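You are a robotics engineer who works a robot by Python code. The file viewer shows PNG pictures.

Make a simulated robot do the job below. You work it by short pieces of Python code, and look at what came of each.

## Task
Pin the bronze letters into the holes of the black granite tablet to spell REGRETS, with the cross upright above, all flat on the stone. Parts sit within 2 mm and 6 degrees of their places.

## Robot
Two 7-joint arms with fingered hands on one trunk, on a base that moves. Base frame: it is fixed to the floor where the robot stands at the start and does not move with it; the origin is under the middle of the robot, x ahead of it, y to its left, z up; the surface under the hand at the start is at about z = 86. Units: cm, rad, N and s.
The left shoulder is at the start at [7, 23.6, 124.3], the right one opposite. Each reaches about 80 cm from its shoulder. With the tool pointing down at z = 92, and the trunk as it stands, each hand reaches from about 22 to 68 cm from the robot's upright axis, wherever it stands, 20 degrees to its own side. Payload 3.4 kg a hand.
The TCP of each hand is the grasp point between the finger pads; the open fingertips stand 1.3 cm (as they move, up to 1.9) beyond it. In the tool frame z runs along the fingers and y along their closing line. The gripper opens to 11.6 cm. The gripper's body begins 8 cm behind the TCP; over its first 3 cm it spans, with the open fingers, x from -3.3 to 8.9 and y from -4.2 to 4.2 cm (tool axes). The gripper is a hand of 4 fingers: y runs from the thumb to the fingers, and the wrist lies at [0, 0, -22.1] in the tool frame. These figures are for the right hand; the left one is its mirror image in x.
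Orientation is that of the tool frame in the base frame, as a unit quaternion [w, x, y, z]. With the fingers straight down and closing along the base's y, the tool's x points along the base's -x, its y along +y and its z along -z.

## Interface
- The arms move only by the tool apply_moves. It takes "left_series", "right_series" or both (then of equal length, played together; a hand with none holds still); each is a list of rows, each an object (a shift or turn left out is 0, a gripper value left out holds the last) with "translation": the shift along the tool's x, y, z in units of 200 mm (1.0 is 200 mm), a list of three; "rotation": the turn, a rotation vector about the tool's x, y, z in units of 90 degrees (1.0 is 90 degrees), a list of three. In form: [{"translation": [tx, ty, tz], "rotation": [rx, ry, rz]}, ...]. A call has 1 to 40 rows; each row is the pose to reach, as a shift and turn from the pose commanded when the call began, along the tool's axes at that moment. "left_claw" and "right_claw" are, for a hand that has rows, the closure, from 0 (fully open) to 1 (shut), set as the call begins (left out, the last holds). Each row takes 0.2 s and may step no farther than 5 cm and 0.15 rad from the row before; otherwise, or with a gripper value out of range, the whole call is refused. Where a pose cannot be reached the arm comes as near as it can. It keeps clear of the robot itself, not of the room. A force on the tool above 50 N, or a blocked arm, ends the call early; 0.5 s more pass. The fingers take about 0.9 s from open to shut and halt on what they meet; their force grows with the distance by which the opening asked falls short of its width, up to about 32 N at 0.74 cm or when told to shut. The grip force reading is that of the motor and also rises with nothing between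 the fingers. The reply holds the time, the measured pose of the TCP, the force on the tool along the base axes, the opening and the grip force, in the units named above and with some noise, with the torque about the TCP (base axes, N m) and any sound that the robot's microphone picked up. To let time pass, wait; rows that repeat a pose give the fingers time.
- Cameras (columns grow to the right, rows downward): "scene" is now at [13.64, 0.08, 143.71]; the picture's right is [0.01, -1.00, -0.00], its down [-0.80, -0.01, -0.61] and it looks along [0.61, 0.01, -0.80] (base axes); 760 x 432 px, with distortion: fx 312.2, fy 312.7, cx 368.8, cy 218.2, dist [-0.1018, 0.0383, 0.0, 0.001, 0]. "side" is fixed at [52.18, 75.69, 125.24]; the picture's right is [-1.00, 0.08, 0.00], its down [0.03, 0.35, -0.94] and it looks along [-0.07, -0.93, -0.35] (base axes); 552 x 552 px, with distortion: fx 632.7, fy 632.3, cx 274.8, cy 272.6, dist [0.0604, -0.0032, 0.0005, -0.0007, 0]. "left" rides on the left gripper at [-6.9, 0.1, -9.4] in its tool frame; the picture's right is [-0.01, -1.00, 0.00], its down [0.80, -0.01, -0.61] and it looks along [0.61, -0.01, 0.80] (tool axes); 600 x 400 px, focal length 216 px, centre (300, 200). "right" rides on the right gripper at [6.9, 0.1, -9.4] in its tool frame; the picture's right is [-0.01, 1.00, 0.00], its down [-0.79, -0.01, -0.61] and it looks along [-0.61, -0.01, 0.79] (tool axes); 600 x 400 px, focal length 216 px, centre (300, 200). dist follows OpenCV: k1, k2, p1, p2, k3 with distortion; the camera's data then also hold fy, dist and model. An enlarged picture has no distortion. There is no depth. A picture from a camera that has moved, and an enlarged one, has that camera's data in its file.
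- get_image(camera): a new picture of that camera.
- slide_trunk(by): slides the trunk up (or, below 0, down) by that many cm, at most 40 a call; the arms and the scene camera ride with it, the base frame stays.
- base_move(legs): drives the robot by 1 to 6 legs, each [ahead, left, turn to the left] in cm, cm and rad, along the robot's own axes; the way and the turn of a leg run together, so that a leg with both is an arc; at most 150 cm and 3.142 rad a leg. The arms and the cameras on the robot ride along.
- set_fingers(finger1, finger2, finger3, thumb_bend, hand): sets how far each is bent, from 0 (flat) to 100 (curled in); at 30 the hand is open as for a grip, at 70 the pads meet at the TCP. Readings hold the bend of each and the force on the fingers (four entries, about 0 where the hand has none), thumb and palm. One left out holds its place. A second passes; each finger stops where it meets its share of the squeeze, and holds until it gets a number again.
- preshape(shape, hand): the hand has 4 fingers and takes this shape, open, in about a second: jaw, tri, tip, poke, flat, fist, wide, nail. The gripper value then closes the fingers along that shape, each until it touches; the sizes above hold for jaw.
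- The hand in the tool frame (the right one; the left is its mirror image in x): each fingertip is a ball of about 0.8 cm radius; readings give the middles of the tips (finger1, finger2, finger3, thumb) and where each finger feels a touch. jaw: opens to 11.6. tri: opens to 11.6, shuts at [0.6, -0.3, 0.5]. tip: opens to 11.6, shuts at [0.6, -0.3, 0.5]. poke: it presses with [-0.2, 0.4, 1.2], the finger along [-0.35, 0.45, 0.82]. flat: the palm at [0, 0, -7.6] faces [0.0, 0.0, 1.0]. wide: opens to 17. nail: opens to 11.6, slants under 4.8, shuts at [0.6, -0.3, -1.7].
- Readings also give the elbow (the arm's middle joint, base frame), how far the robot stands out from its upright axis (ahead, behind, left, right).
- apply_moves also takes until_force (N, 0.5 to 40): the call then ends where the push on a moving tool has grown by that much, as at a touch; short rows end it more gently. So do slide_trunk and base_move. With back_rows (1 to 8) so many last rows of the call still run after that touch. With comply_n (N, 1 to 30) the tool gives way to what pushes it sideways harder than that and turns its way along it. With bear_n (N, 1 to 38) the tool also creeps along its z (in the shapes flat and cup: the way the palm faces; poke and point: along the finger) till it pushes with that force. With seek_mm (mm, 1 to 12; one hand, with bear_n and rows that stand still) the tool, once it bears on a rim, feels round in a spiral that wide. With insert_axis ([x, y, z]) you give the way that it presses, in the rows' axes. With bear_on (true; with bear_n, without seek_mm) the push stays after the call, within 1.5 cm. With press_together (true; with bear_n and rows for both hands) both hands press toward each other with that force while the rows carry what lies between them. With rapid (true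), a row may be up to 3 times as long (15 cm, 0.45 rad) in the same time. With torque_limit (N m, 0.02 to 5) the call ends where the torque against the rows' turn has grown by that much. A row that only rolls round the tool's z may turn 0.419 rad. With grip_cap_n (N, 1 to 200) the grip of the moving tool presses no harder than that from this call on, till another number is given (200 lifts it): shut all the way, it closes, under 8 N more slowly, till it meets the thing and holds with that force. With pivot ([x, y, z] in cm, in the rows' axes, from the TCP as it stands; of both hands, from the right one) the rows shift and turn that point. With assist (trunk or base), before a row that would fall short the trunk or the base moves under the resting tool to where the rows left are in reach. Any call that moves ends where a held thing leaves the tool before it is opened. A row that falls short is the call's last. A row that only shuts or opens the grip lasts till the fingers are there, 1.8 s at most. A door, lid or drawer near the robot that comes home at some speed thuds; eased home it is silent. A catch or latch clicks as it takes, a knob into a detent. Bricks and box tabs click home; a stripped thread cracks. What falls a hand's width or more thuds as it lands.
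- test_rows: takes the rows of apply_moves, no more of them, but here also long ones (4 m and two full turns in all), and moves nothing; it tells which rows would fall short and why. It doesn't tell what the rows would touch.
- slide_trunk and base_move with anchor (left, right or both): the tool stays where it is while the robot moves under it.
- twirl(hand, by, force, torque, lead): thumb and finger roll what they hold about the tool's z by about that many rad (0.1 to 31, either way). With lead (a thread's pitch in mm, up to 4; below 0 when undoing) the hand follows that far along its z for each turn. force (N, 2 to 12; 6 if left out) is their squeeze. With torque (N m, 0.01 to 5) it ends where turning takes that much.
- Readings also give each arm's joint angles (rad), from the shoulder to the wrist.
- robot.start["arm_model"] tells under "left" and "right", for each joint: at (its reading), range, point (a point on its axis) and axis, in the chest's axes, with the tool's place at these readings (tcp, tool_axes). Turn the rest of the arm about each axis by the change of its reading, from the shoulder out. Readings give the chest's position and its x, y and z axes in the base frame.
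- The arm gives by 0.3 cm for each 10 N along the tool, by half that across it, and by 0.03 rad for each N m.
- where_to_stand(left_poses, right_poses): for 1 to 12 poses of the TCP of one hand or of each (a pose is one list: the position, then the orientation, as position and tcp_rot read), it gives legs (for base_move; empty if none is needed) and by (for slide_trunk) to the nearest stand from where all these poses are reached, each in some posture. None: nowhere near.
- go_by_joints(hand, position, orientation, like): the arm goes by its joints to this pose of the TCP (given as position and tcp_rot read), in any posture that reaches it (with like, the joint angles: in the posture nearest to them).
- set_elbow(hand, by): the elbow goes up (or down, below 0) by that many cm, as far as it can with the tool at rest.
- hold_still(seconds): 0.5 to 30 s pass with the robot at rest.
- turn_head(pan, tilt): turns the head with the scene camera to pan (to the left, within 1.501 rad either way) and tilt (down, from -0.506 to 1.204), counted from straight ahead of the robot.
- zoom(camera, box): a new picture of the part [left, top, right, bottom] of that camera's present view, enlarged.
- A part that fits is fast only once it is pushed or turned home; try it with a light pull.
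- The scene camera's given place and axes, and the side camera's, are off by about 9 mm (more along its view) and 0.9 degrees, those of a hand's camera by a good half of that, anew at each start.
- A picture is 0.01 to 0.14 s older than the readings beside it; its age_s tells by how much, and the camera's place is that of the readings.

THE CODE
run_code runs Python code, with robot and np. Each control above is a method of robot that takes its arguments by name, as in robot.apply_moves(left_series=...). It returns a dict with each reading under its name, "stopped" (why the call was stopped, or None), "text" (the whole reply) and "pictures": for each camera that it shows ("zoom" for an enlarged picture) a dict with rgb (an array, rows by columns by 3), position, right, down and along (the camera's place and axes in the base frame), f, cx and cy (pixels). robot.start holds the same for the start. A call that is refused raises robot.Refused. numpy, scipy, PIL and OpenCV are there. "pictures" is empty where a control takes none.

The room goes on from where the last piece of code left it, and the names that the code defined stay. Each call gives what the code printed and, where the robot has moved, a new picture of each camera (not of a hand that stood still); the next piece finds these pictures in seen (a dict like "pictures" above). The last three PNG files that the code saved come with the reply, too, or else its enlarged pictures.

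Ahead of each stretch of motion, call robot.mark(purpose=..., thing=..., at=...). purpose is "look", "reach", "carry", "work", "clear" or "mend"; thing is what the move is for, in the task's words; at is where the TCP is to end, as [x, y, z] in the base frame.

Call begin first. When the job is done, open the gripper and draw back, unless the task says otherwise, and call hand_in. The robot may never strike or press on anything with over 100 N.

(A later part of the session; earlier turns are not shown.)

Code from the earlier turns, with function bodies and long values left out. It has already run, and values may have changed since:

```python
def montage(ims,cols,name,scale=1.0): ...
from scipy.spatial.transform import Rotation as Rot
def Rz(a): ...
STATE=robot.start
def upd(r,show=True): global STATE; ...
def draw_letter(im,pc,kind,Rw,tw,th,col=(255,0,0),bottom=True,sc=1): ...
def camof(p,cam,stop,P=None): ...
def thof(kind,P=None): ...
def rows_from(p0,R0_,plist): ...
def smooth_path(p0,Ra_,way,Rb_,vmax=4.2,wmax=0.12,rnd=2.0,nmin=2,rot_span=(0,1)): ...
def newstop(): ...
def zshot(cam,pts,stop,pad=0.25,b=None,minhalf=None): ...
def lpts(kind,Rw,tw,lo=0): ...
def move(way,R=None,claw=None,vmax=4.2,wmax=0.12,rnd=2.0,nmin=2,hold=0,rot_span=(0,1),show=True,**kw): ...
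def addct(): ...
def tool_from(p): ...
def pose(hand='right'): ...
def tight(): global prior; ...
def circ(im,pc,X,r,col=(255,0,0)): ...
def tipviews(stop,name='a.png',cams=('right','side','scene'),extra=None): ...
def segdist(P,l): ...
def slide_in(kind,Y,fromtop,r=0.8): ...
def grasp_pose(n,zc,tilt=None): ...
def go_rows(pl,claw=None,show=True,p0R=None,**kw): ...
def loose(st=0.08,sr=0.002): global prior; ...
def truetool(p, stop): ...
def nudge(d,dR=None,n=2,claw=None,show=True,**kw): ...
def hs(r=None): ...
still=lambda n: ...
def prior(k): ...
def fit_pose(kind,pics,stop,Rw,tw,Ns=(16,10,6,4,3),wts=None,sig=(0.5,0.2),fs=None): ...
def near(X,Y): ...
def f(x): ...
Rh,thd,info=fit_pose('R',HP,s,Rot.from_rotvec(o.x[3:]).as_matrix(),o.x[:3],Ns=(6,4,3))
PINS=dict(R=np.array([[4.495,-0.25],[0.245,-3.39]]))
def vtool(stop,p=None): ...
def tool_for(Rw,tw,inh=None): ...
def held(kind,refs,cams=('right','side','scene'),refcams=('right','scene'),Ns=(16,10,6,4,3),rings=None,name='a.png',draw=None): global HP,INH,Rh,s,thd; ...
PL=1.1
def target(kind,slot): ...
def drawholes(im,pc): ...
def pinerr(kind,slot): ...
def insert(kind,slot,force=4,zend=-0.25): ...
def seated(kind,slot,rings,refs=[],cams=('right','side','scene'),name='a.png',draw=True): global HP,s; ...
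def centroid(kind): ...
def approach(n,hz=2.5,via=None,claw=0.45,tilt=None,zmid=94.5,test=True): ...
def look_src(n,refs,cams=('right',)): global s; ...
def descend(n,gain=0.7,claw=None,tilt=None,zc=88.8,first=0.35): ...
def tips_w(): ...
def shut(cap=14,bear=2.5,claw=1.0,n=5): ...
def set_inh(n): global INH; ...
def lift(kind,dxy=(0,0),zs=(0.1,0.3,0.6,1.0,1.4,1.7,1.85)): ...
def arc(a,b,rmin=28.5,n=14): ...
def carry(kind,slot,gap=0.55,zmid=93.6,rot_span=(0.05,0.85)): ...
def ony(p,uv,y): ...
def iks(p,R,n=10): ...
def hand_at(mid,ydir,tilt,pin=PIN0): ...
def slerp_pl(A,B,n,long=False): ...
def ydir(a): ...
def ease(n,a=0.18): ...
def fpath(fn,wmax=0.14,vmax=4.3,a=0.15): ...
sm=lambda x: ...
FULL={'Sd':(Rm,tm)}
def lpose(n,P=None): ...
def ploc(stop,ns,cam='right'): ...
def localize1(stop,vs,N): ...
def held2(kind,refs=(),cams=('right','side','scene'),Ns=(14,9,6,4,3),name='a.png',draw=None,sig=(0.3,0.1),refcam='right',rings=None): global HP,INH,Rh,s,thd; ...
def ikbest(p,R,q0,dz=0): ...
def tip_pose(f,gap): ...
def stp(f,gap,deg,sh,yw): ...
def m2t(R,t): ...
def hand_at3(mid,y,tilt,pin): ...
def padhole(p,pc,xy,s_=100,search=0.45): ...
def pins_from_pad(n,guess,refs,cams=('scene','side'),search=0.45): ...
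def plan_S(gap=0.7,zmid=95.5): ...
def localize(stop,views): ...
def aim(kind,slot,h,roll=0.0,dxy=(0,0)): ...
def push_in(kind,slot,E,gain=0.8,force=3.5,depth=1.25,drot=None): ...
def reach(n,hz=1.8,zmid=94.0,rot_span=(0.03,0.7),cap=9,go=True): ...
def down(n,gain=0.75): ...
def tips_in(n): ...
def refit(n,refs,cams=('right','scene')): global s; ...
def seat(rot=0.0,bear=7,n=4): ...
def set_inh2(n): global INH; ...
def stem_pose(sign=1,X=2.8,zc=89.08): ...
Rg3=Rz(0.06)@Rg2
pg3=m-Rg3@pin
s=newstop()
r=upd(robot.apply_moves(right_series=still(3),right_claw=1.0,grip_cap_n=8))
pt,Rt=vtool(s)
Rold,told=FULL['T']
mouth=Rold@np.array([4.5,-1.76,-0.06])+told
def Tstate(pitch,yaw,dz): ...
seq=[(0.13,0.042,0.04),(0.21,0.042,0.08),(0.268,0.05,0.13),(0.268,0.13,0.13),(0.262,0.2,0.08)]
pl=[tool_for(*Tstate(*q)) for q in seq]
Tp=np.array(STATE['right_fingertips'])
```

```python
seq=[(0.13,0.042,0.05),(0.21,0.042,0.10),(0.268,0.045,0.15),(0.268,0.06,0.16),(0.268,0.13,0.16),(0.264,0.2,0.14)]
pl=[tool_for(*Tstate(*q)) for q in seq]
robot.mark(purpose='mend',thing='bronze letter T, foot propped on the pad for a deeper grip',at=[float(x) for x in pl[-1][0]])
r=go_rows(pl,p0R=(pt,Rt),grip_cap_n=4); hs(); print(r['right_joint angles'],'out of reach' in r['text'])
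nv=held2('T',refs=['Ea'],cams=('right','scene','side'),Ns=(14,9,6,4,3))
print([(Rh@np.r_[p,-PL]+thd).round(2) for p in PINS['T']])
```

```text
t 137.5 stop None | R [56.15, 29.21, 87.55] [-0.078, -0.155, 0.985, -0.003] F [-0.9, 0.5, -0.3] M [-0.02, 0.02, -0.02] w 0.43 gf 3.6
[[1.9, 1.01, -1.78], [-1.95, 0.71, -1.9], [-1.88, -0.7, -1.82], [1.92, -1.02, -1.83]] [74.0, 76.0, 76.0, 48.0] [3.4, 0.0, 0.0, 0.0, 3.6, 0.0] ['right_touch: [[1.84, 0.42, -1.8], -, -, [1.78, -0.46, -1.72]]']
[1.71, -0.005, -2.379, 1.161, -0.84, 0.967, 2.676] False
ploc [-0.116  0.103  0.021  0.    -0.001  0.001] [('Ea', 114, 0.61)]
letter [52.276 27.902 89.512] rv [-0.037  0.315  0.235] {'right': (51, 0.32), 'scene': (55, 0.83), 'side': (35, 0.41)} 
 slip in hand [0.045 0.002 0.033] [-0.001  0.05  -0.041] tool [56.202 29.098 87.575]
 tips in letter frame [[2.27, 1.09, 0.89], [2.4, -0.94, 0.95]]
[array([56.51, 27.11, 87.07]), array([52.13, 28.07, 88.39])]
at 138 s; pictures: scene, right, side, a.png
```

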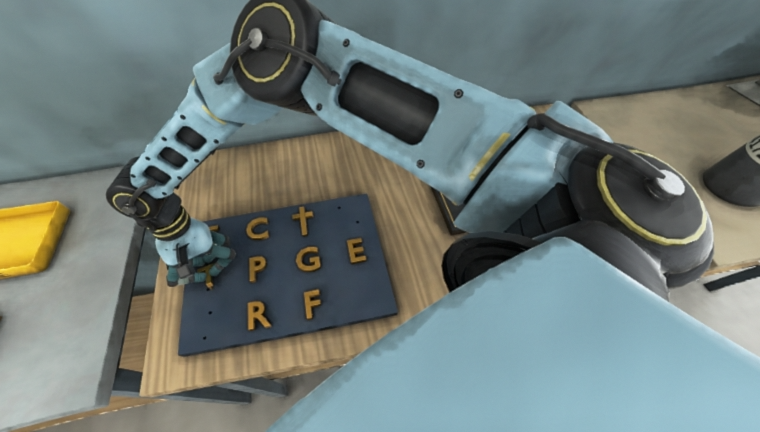

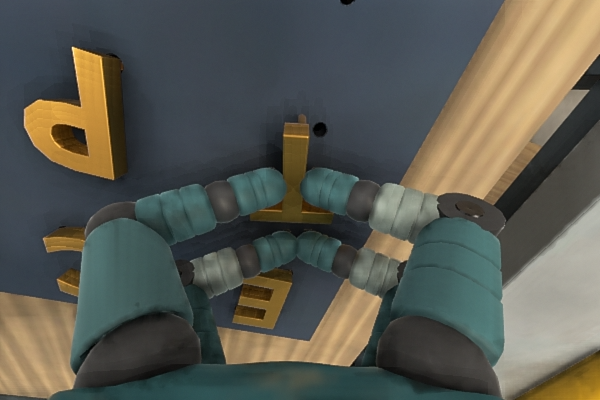

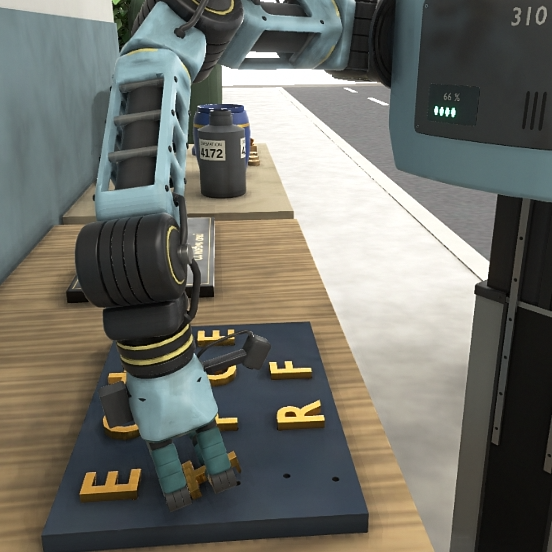

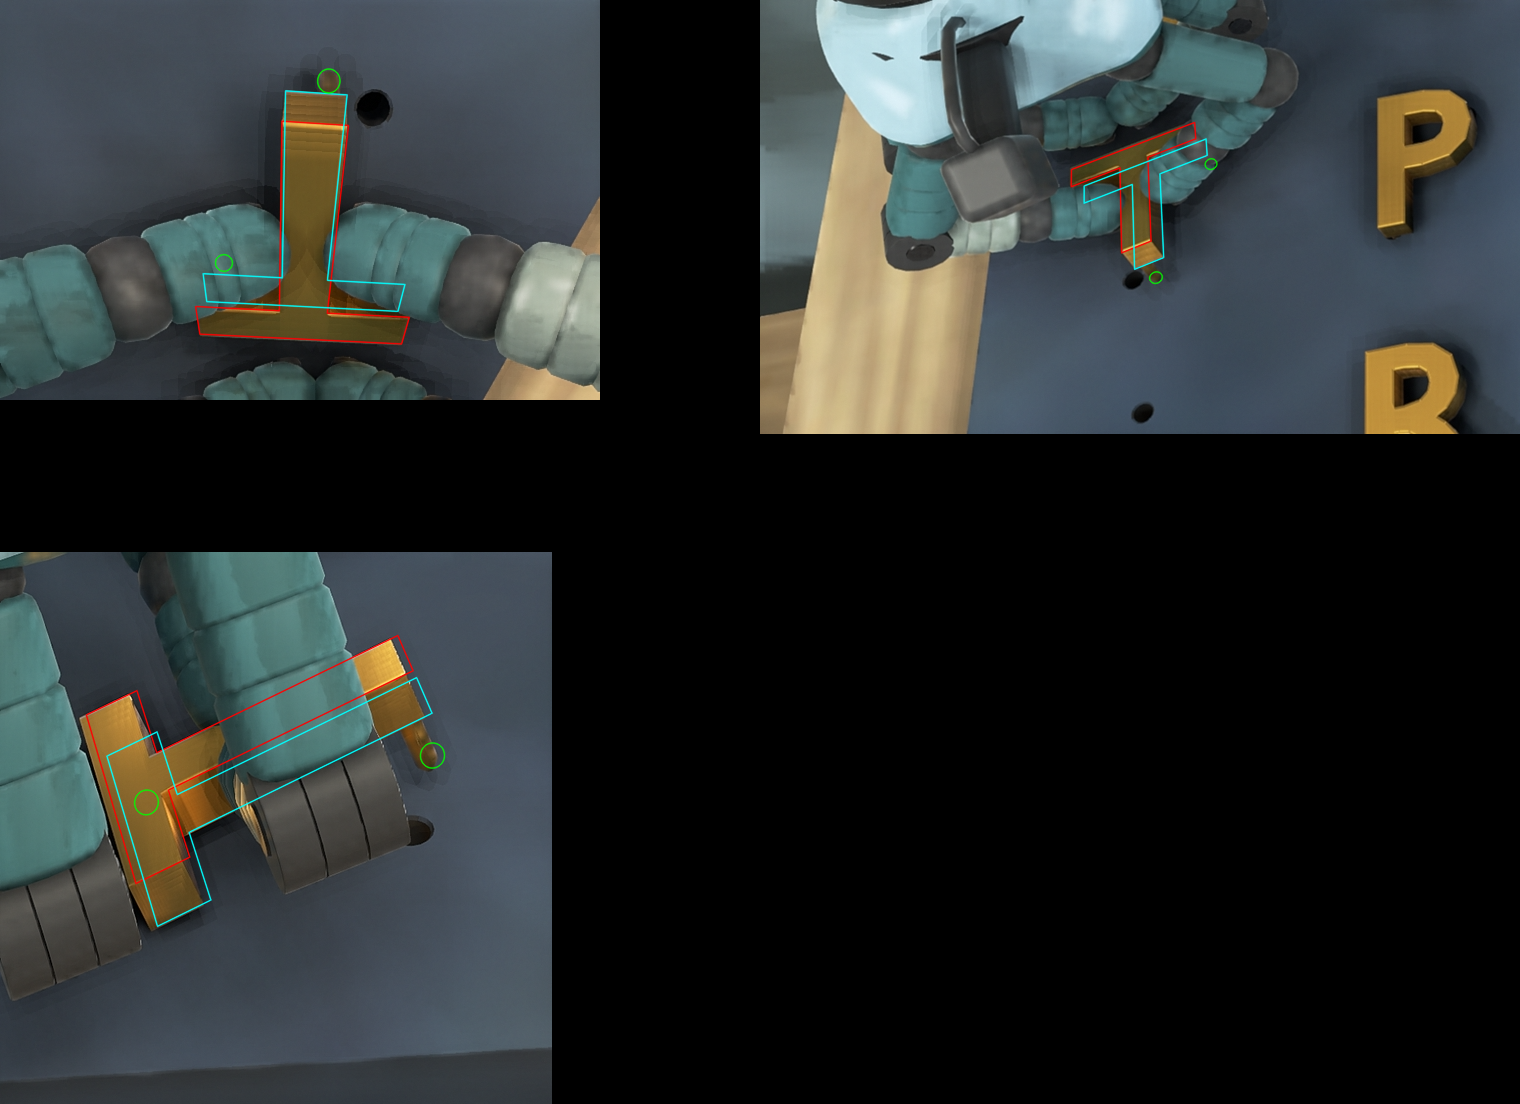

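```python
pt,Rt=vtool(s)
Rl,tl=Tstate(0.243,0.235,0.0); Tp=np.array(STATE['right_fingertips']); pin=(Tp[0]+Tp[3])/2
m=Rl@np.array([2.33,0.07,0.5])+tl; m[2]=89.02
yaw=np.arctan2(-Rt[0,1],Rt[1,1]); print(yaw,m,Rt@pin+pt)
Re=Rz(yaw)@np.diag([-1.,1,-1])@Rot.from_rotvec([0,-0.03,0]).as_matrix(); m0=Rt@pin+pt; rv=Rot.from_matrix(Re@Rt.T).as_rotvec()
pl=[]
for f in (0.2,0.45,0.7,0.9,1.0,1.0,1.0):
    R=Rot.from_rotvec(rv*f).as_matrix()@Rt; pl.append((m0+(m-m0)*f-R@pin,R)); print((Tp@R.T+pl[-1][0])[:,2].round(2))
print(robot.test_rows(right_series=rows_from(pt,Rt,pl))['text'][:200])
r=go_rows(pl,p0R=(pt,Rt),until_force=14); hs(); print(r['right_joint angles'],'out of reach' in r['text'])
s=newstop(); ploc(s,['G','X','Rb','Eb'],'scene')
HP={c:zshot(c,lpts('T',Rl,tl,lo=-1.3),s,pad=0.3) for c in ('right','scene','side')}
R,t,info=fit_pose('T',{c:HP[c] for c in('scene','side')},s,Rl,tl,Ns=(20,14,10,6,4,3)); print(t,Rot.from_matrix(R).as_rotvec(),info)
FULL['T']=(R,t); nv=ploc(s,['T']); set_inh2('T'); tips_in('T')
ims=[]
for c in HP:
    pc=camof(HP[c],c,s); im=draw_letter(np.array(HP[c]['rgb']).astype(np.uint8).copy(),pc,'T',R,t,thof('T')); ims.append(im)
montage(ims,2,'a.png')
```

```text
0.3102790771121046 [54.569 28.538 89.02 ] [54.695 28.562 89.659]
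[89.52 89.17 89.07 89.54]
[89.36 89.19 89.1  89.39]
[89.19 89.21 89.12 89.23]
[89.06 89.22 89.14 89.11]
[89.   89.23 89.15 89.04]
[89.   89.23 89.15 89.04]
[89.   89.23 89.15 89.04]
every row is in reach
right fingertips at the last pose, as now bent (base frame): [[54.2, 29.5, 89.0], [57.9, 30.4, 89.1], [58.3, 29.0, 89.1], [54.8, 27.5, 89.0]]
t 139.1 stop None | R [56.38, 29.12, 87.4] [0.017, -0.156, 0.988, 0.004] F [0.0, 0.3, 4.1] M [-0.04, 0.07, -0.05] w 0.41 gf 4.1
[[1.98, 0.87, -1.83], [-1.95, 0.71, -1.9], [-1.88, -0.7, -1.82], [1.92, -1.02, -1.83]] [74.0, 76.0, 76.0, 48.0] [5.5, 0.0, 0.1, 0.0, 5.0, 0.0] ['right_touch: [[1.9, 0.45, -1.81], -, -, [1.76, -0.46, -1.76]]']
[1.833, -0.08, -2.491, 1.339, -0.97, 0.782, 2.911] False
ploc [ 0.01  -0.004  0.006 -0.     0.001  0.001] [('G', 167, 0.09), ('X', 120, 0.08), ('Rb', 151, 0.27), ('Eb', 150, 0.07)]
[52.255 27.848 89.106] [-0.03   0.234  0.239] {'scene': (92, 0.41), 'side': (23, 0.58)}
ploc [-0.003  0.138 -0.015 -0.001 -0.     0.   ] [('T', 70, 0.54)]
tips in letter frame [[2.13, 0.95, 0.62], [2.32, -0.93, 0.66]]
at 139 s; pictures: scene, right, side, a.png
```

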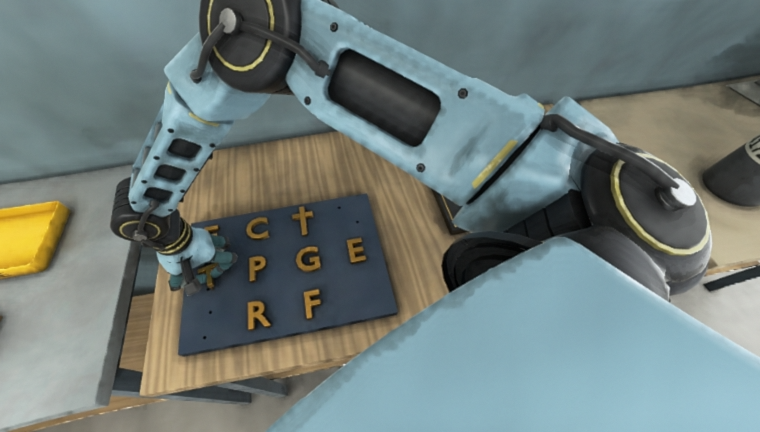

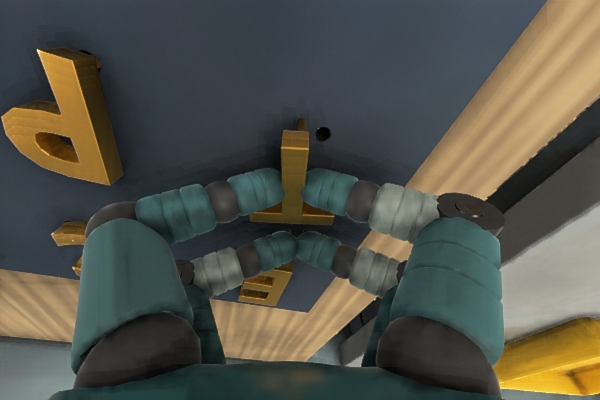

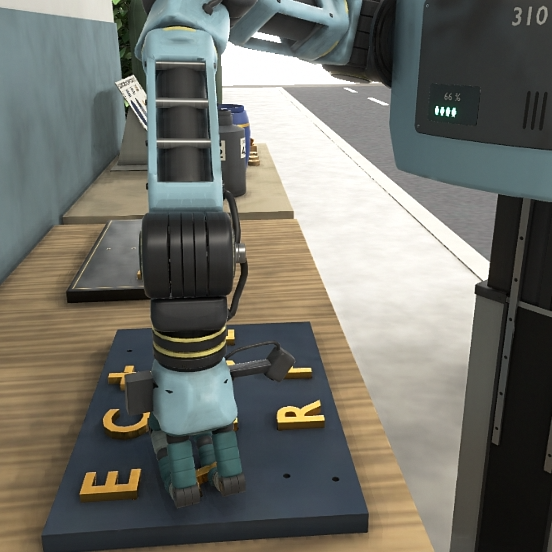

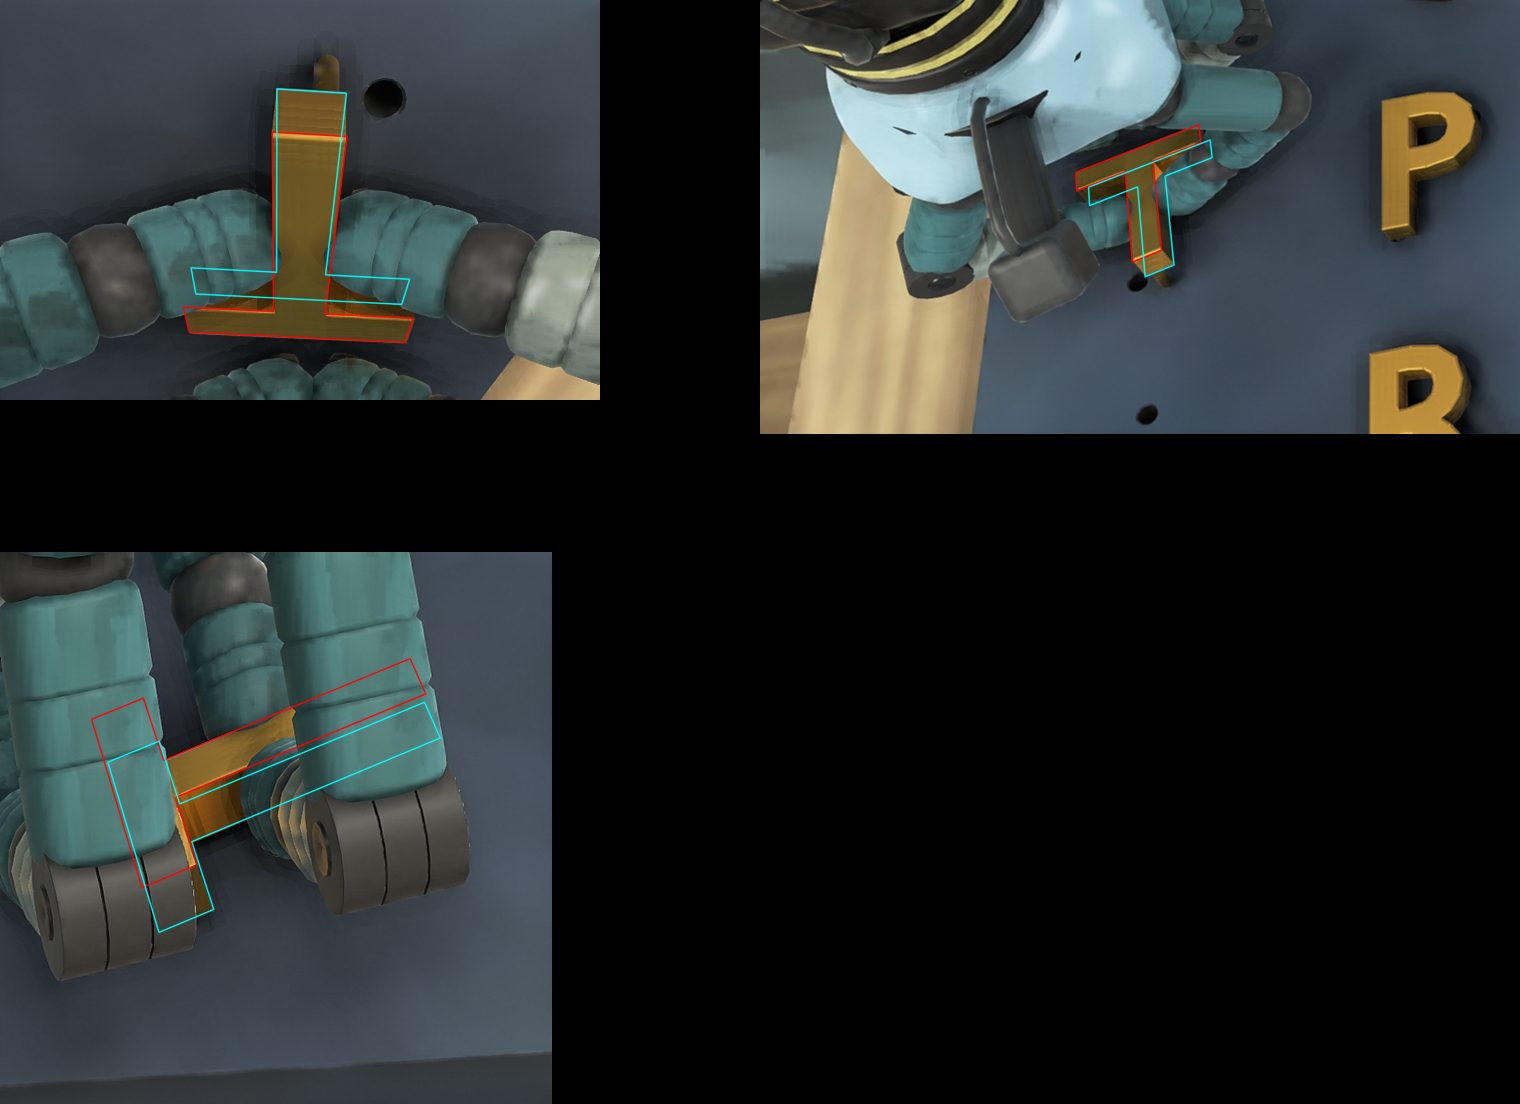

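```python
pt,Rt=vtool(s); R0,t0=FULL['T']; foot=np.r_[PINS['T'][1],-PL]; f0=R0@foot+t0
Rlev=Rz(np.arctan2(R0[1,0],R0[0,0])); rv=Rot.from_matrix(Rlev@R0.T).as_rotvec(); pl=[]
for f,dz in ((0,0),(0,0),(0.15,0.12),(0.45,0.3),(0.8,0.55),(1,0.9),(1,1.2)):
    R=Rot.from_rotvec(rv*f).as_matrix()@R0; t=f0+[0,0,dz]-R@foot; pl.append(tool_for(R,t)); print((R@np.r_[PINS['T'][0],-PL]+t).round(2),(R@np.r_[PINS['T'][0],0]+t).round(2))
t=robot.test_rows(right_series=rows_from(pt,Rt,pl))['text']; print(t[:600])
```

```text
[56.68 27.12 86.99] [56.92 27.18 88.06]
[56.68 27.12 86.99] [56.92 27.18 88.06]
[56.71 27.12 87.25] [56.92 27.18 88.33]
[56.75 27.14 87.73] [56.89 27.17 88.82]
[56.78 27.14 88.33] [56.83 27.16 89.43]
[56.79 27.14 88.88] [56.79 27.14 89.98]
[56.79 27.14 89.18] [56.79 27.14 90.28]
right hand would fall short: row 5, 6, 7 (row 5: joint 3, 7 at its end (1 is at the shoulder); short by 0.6 cm and 0.105 rad; another posture of the arm reaches the last pose; with assist the robot looks for a place from which the rows are in reach)
right fingertips at the last pose, as now bent (base frame): [[53.9, 29.3, 90.7], [57.4, 30.2, 91.7], [57.8, 28.9, 91.7], [54.5, 27.4, 90.7]]
at 139 s; pictures: scene, side
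```

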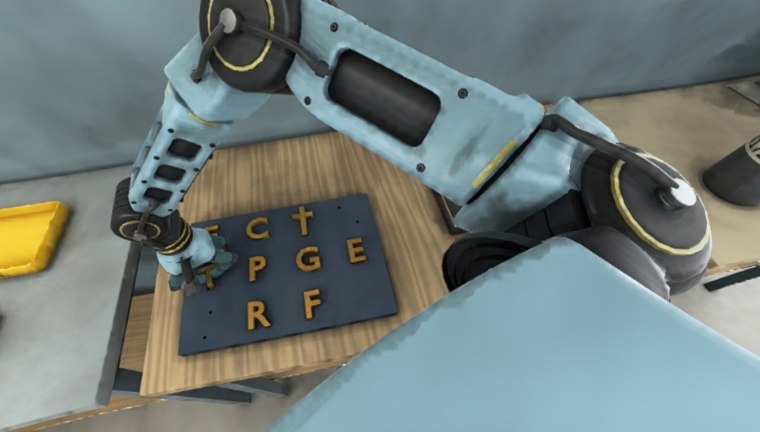

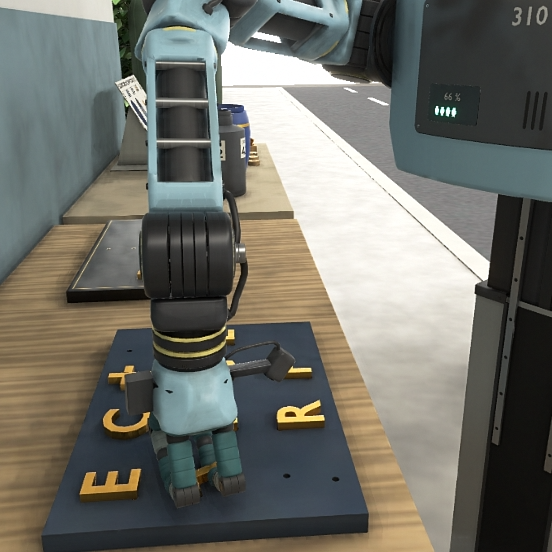

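```python
nrm=R0[:,2]; pl=[(pt+nrm*d+[0,0,e],Rt) for d,e in ((0,0),(0.05,0),(0.3,0),(0.7,0.05),(1.15,0.2),(1.4,0.55))]
t=robot.test_rows(right_series=rows_from(pt,Rt,pl))['text']; print(t[:300])
if t.startswith('every row'):
    robot.mark(purpose='carry',thing='bronze letter T',at=[float(x) for x in pl[-1][0]])
    r=go_rows(pl,p0R=(pt,Rt),grip_cap_n=8); hs(); print(r['right_joint angles'],'out of reach' in r['text'])
    nv=held2('T',refs=['Ea'],cams=('right','scene','side'),Ns=(14,9,6,4,3))
    print([(Rh@np.r_[p,-PL]+thd).round(2) for p in PINS['T']])
```

```text
every row is in reach
right fingertips at the last pose, as now bent (base frame): [[54.5, 29.5, 90.9], [58.2, 30.4, 91.0], [58.6, 29.1, 91.0], [55.1, 27.6, 90.9]]
t 140.9 stop None | R [56.84, 29.13, 89.2] [0.017, -0.156, 0.988, 0.004] F [-0.3, -0.1, -1.2] M [0.01, -0.03, -0.03] w 0.35 gf 3.6
[[1.88, 1.06, -1.73], [-1.95, 0.71, -1.9], [-1.88, -0.7, -1.82], [1.89, -1.06, -1.72]] [74.0, 76.0, 76.0, 48.0] [4.1, 0.0, 0.0, 0.0, 4.4, 0.1] ['right_touch: [[1.87, 0.24, -1.8], -, -, [1.82, -0.61, -1.66]]']
[1.876, -0.059, -2.473, 1.363, -0.956, 0.81, 2.901] False
ploc [ 0.003  0.063  0.011 -0.     0.    -0.   ] [('Ea', 42, 0.5)]
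letter [52.692 27.781 90.844] rv [-0.026  0.256  0.283] {'right': (70, 0.19), 'scene': (81, 0.93), 'side': (24, 0.48)} 
 slip in hand [0.007 0.031 0.146] [-0.016  0.019 -0.042] tool [56.793 29.147 89.26 ]
 tips in letter frame [[2.26, 1.16, 0.67], [2.31, -0.96, 0.69]]
[array([57.09, 27.25, 88.62]), array([52.6 , 27.97, 89.72])]
at 141 s; pictures: scene, right, side, a.png
```

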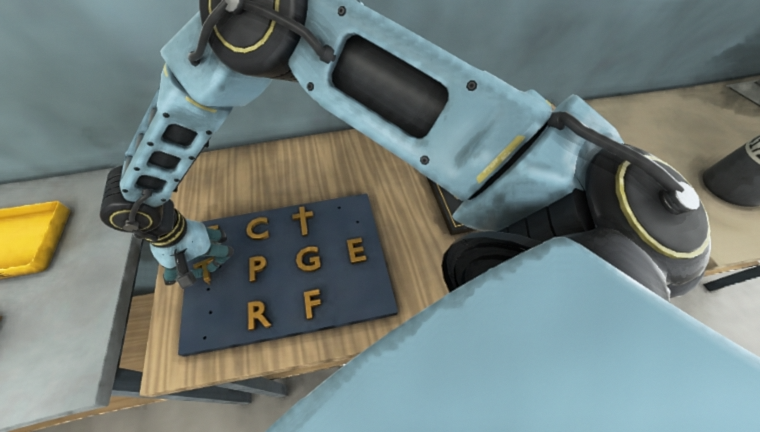

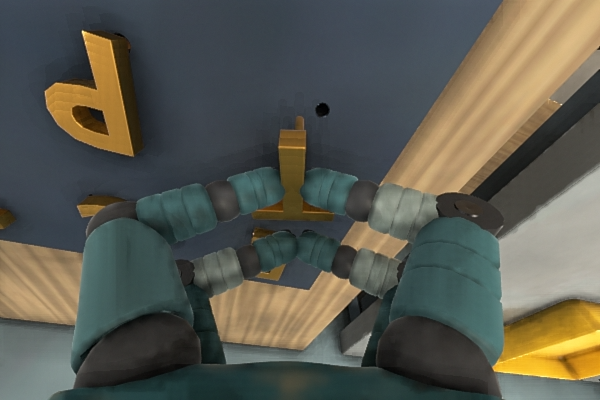

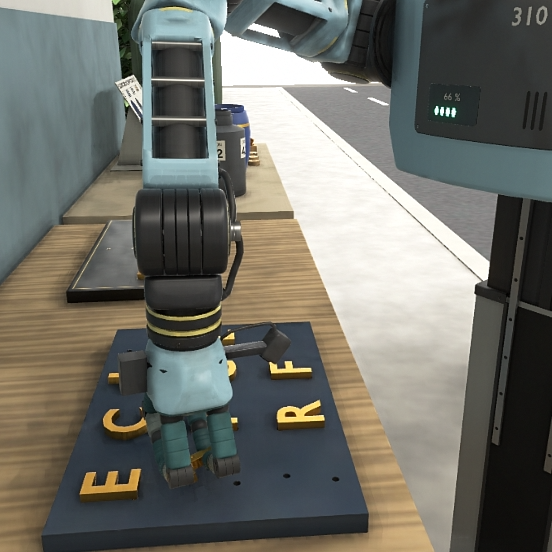

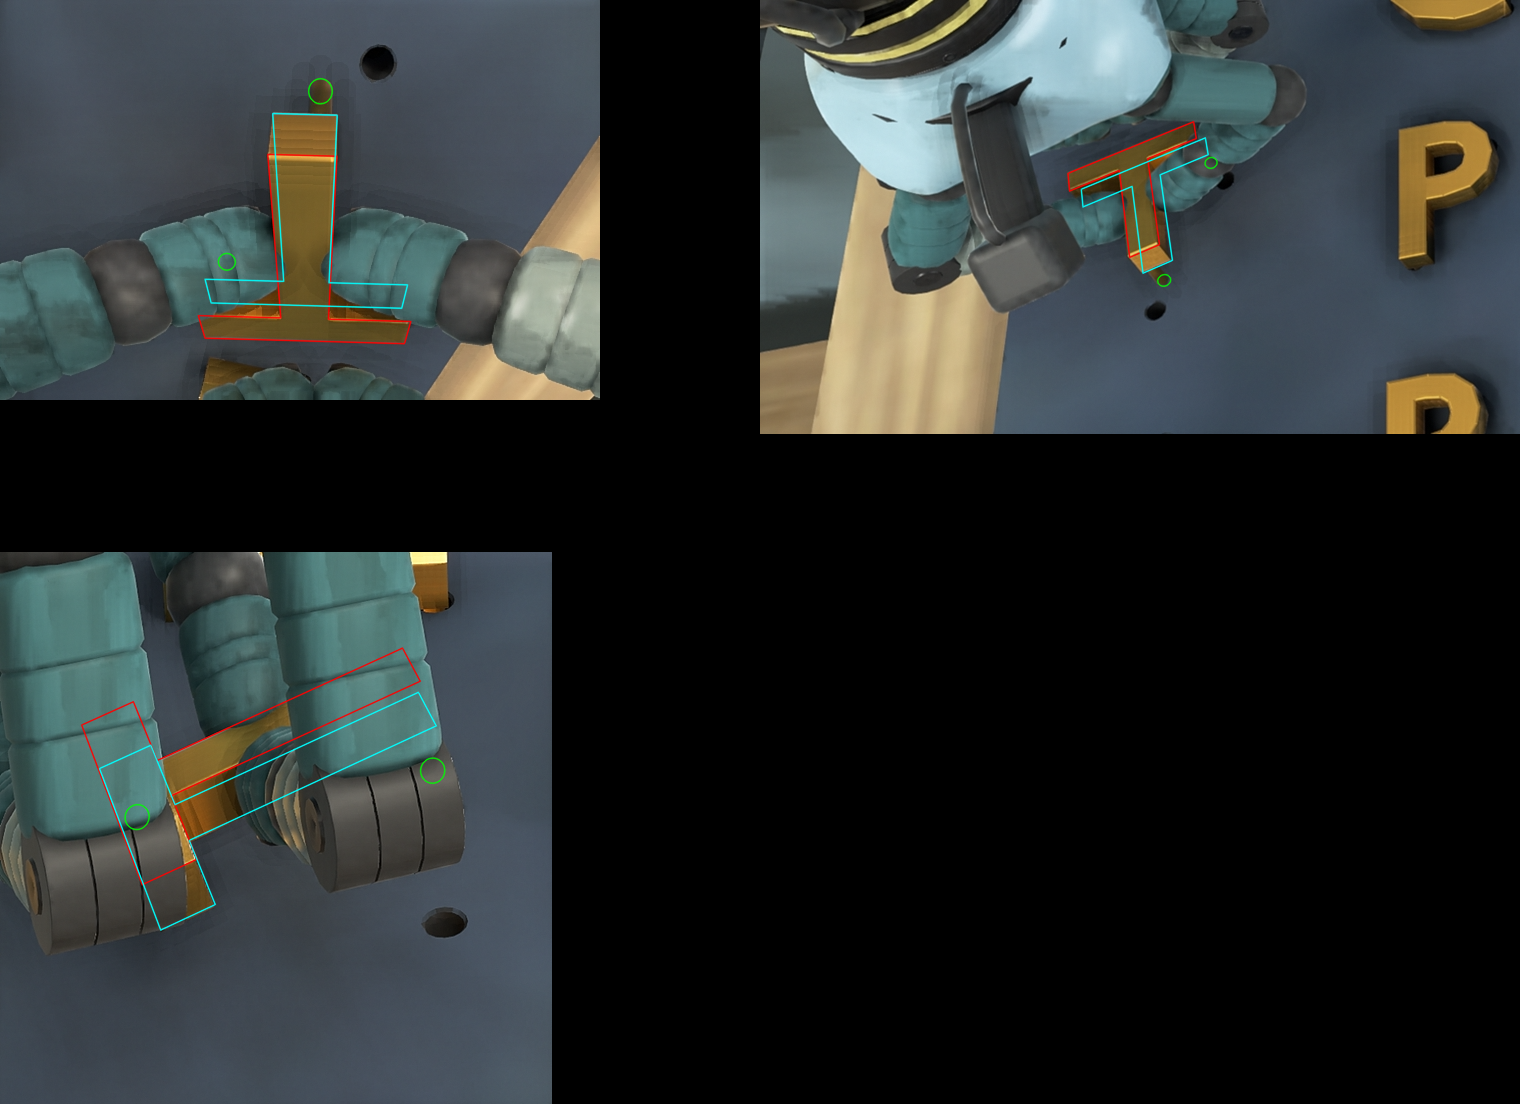

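```python
r=carry('T','T',gap=0.7,zmid=92.3,rot_span=(0.2,0.9))
if r:
    print('out of reach' in r['text'])
    nv=held2('T',refs=['S1'],cams=('right','side'),Ns=(20,14,9,6,4,3),rings=[['Tb'],['E2b'],['R2b'],['E2t'],['Gb']],draw=drawholes,sig=(0.3,0.2))
    E=pinerr('T','T')
```

```text
target [ 63.737 -50.564  88.015] [0.    0.    0.017]
25 right hand would fall short: row 7, 8, 9, 10 (row 7: joint 3, 7 at its end (1 is at the shoulder); short by 3.0 cm and 0.035 rad; another posture of the arm reaches the last pose; with assist the robot looks for a place from which the rows are in reach)
right fingertips at the last pose, as now bent
at 141 s; pictures: scene, side
```

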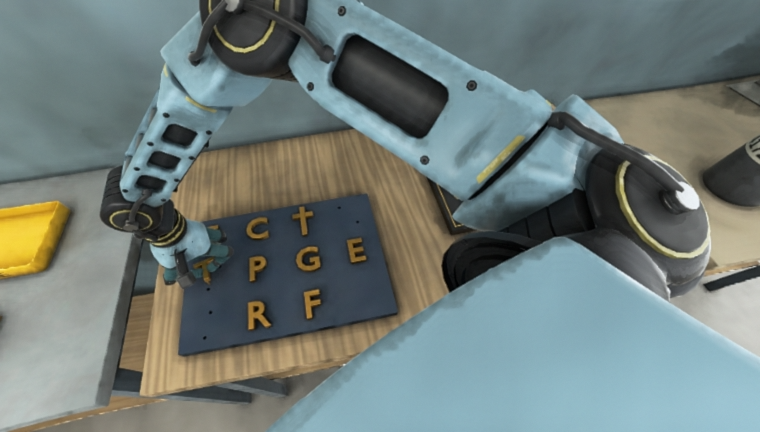

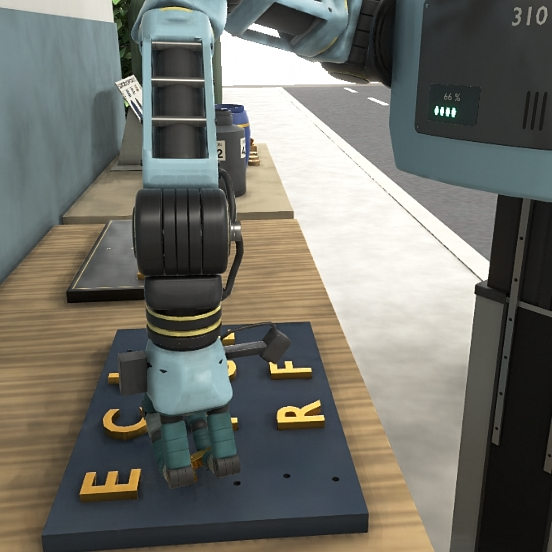

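```python
def carry_pl(kind,slot,gap,zmid,rot_span,yawb=0.0,rmin=28.5,vmax=4.3,extra=None):
    Rg_,tg_=target(kind,slot); pt,Rt=vtool(s); pd,Rd=tool_for(Rg_,tg_+[0,0,PL+gap])
    u=(pd-pt)/np.linalg.norm(pd-pt); a=pt+u*0.8; a[2]=zmid; b=pd-u*0.8; b[2]=zmid
    pl=smooth_path(pt,Rt,[a]+arc(a,b,rmin)+[b,pd],Rd,vmax=vmax,rnd=1.0,rot_span=rot_span)
    n=len(pl); pl=[(p,Rz(yawb*np.sin(np.pi*min(1,(i+1)/n/0.8))**1)@R) for i,(p,R) in enumerate(pl)]
    return pt,Rt,pl
for rs,yb,rm in (((0.45,0.92),0,28.5),((0.45,0.92),0,32),((0.4,0.92),0.3,30),((0.4,0.92),0.5,30)):
    pt,Rt,pl=carry_pl('T','T',0.7,92.3,rs,yb,rm)
    print(rs,yb,rm,len(pl),robot.test_rows(right_series=rows_from(pt,Rt,pl))['text'][:200].split('\n')[0])
```

```text
(0.45, 0.92) 0 28.5 23 every row is in reach
(0.45, 0.92) 0 32 23 every row is in reach
(0.4, 0.92) 0.3 30 23 every row is in reach
(0.4, 0.92) 0.5 30 23 every row is in reach
at 141 s; pictures: scene, side
```

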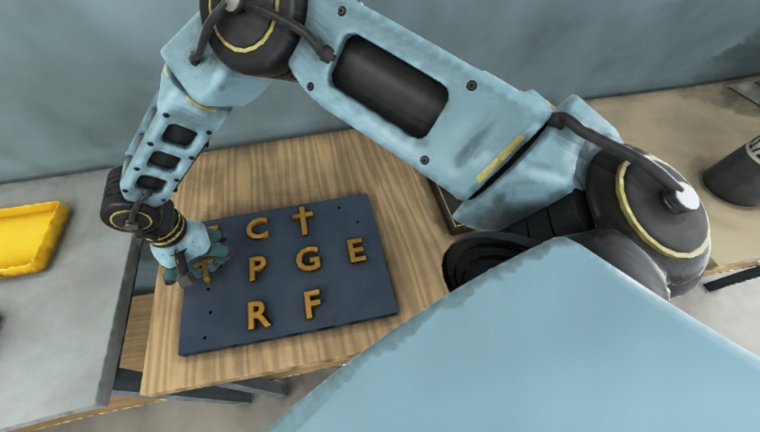

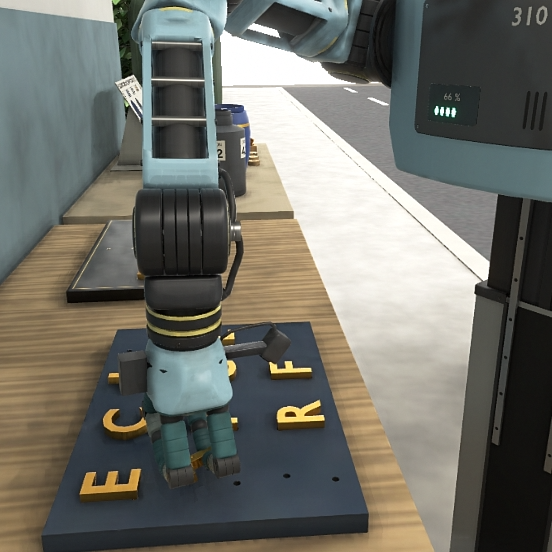

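```python
pt,Rt,pl=carry_pl('T','T',0.7,92.3,(0.48,0.92),0.0,32)
t=robot.test_rows(right_series=rows_from(pt,Rt,pl))['text']; print(t[:300])
if t.startswith('every row'):
    robot.mark(purpose='carry',thing='bronze letter T',at=[float(x) for x in pl[-1][0]])
    r=go_rows(pl,p0R=(pt,Rt)); hs(); print(r['right_joint angles'],'out of reach' in r['text'])
    nv=held2('T',refs=['S1'],cams=('right','side'),Ns=(20,14,9,6,4,3),rings=[['Tb'],['E2b'],['R2b'],['E2t'],['Gb']],draw=drawholes,sig=(0.3,0.2))
    E=pinerr('T','T')
```

```text
every row is in reach
right fingertips at the last pose, as now bent (base frame): [[65.7, -49.4, 90.4], [69.4, -49.5, 91.5], [69.4, -50.9, 91.5], [65.8, -51.5, 90.3]]
t 146.6 stop None | R [68.17, -50.34, 89.18] [0.144, -0.022, 0.989, -0.004] F [-0.2, -0.3, 0.1] M [-0.03, 0.0, -0.01] w 0.31 gf 3.3
[[1.9, 0.93, -1.72], [-1.95, 0.71, -1.9], [-1.88, -0.7, -1.82], [1.89, -1.06, -1.72]] [74.0, 76.0, 76.0, 48.0] [4.4, 0.0, 0.1, 0.0, 4.2, 0.0] ['right_touch: [[1.79, 0.4, -1.67], -, -, [1.83, -0.44, -1.74]]']
[1.876, 2.32, -2.018, 1.374, -1.648, 1.037, 1.22] False
rings ['Tb', 'E2b', 'R2b']
loc right [0.0064, 0.0066, -0.1068, 0.0002, 0.0008, -0.0011] ring res px [('Tb', [-0.4, 0.6]), ('E2b', [0.5, -0.1]), ('R2b', [-0.0, -0.4])]
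ploc [ 0.007  0.002 -0.077 -0.    -0.    -0.   ] [('S1', 92, 0.28)]
loc right [0.0074, 0.0046, -0.1026, 0.0002, 0.001, -0.001] ring res px [('Tb', [-0.8, 0.6]), ('E2b', [0.5, -0.1]), ('R2b', [0.0, -0.4])]
letter [ 63.419 -50.569  89.95 ] rv [-0.003  0.112  0.021] {'right': (81, 0.13), 'side': (56, 0.47)} 
 slip in hand [0.014 0.013 0.068] [-0.     0.11  -0.007] tool [ 68.025 -50.341  89.223]
 tips in letter frame [[2.22, 1.02, 0.63], [2.27, -0.97, 0.66]]
pin tips - holes [[-0.462, 0.006, 0.341], [-0.445, -0.009, 0.814]]
at 147 s; pictures: scene, right, side, a.png
```

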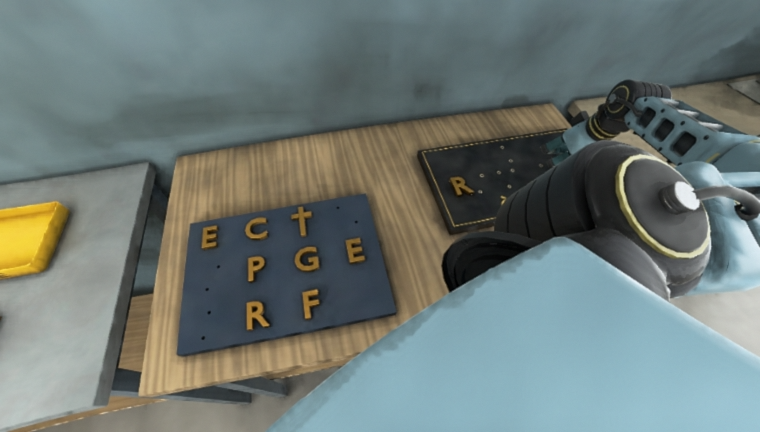

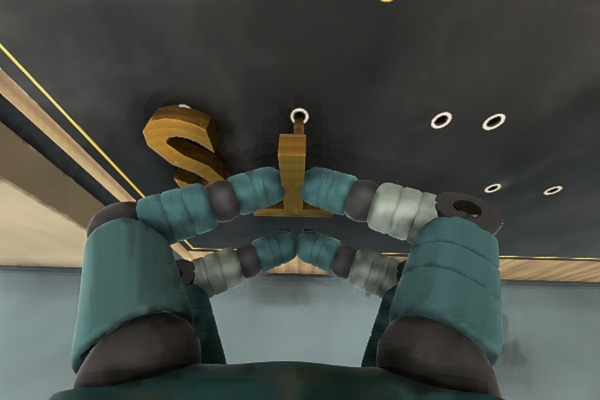

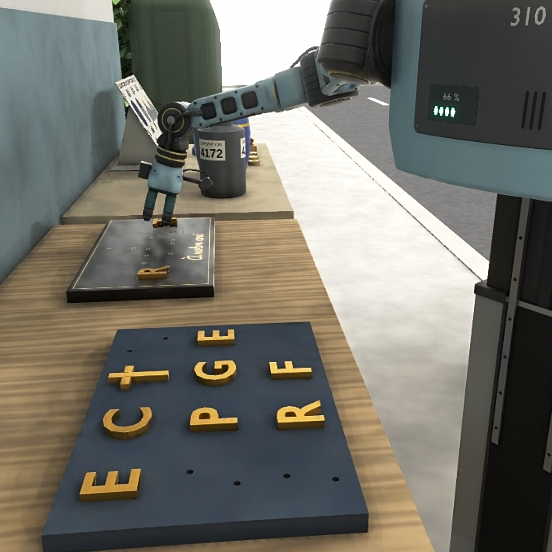

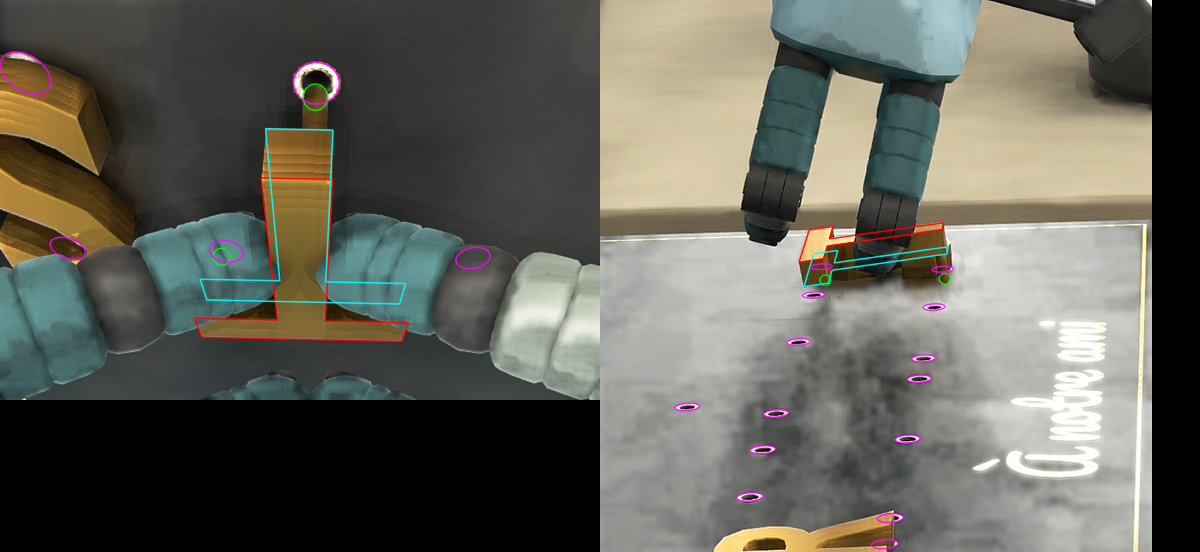

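```python
def aim(kind,slot,h,rot=(0,0,0),dxy=(0,0)):
    Rg_,tg_=target(kind,slot); m=np.r_[PINS[kind].mean(0),-PL]; tip=Rg_@m+tg_+[dxy[0],dxy[1],PL+h]
    R=Rg_@Rot.from_rotvec(np.array(rot,float)).as_matrix()
    return tool_for(R,tip-R@m)
def trim(kind,slot,h,rot=(0,0,0),dxy=(0,0),n=2):
    pt,Rt=vtool(s); pd,Rd=aim(kind,slot,h,rot,dxy); print('move',pd-pt,Rot.from_matrix(Rd@Rt.T).as_rotvec())
    pl=slerp_pl((pt,Rt),(pd,Rd),n)
    t=robot.test_rows(right_series=rows_from(pt,Rt,pl))['text']
    if not t.startswith('every row'): print(t); return None
    robot.mark(purpose='carry',thing='bronze '+('cross' if kind=='X' else 'letter '+kind),at=[float(x) for x in pd])
    r=go_rows(pl,p0R=(pt,Rt)); hs(); return r
r=trim('T','T',0.28,rot=(0,-0.03,0),dxy=(-0.02,0),n=3)
nv=held2('T',refs=['S1'],cams=('right','side'),Ns=(12,9,6,4,3),rings=[['Tb'],['E2b'],['R2b']],draw=drawholes,sig=(0.3,0.2))
E=pinerr('T','T')
```

```text
move [ 0.323 -0.011  0.035] [ 0.005 -0.142 -0.004]
t 147.6 stop None | R [68.37, -50.18, 89.29] [0.217, -0.021, 0.976, -0.003] F [0.5, -0.7, -0.6] M [0.01, -0.04, -0.01] w 0.31 gf 3.6
[[1.9, 0.93, -1.72], [-1.95, 0.71, -1.9], [-1.88, -0.7, -1.82], [1.89, -1.06, -1.72]] [74.0, 76.0, 76.0, 48.0] [4.2, 0.1, 0.0, 0.1, 4.1, 0.0] ['right_touch: [[1.76, 0.38, -1.7], -, -, [1.8, -0.49, -1.69]]']
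rings ['Tb', 'E2b', 'R2b']
loc right [0.0357, -0.031, -0.0565, 0.0003, 0.0005, -0.001] ring res px [('Tb', [-0.2, 0.4]), ('E2b', [0.6, -0.2]), ('R2b', [-0.3, -0.3])]
ploc [ 0.036 -0.04  -0.04   0.     0.     0.   ] [('S1', 90, 0.29)]
loc right [0.0337, -0.0361, -0.0496, 0.0005, 0.0009, -0.0002] ring res px [('Tb', [-0.7, 1.1]), ('E2b', [0.7, -0.1]), ('R2b', [-0.2, -0.4])]
letter [ 63.653 -50.458  89.273] rv [ 0.002 -0.021  0.023] {'right': (70, 0.11), 'side': (51, 0.23)} 
 slip in hand [0.018 0.002 0.007] [-0.003  0.013 -0.001] tool [ 68.336 -50.225  89.202]
 tips in letter frame [[2.24, 1.02, 0.63], [2.28, -0.97, 0.66]]
pin tips - holes [[-0.052, 0.133, 0.251], [-0.063, 0.111, 0.164]]
at 148 s; pictures: scene, right, side, a.png
```

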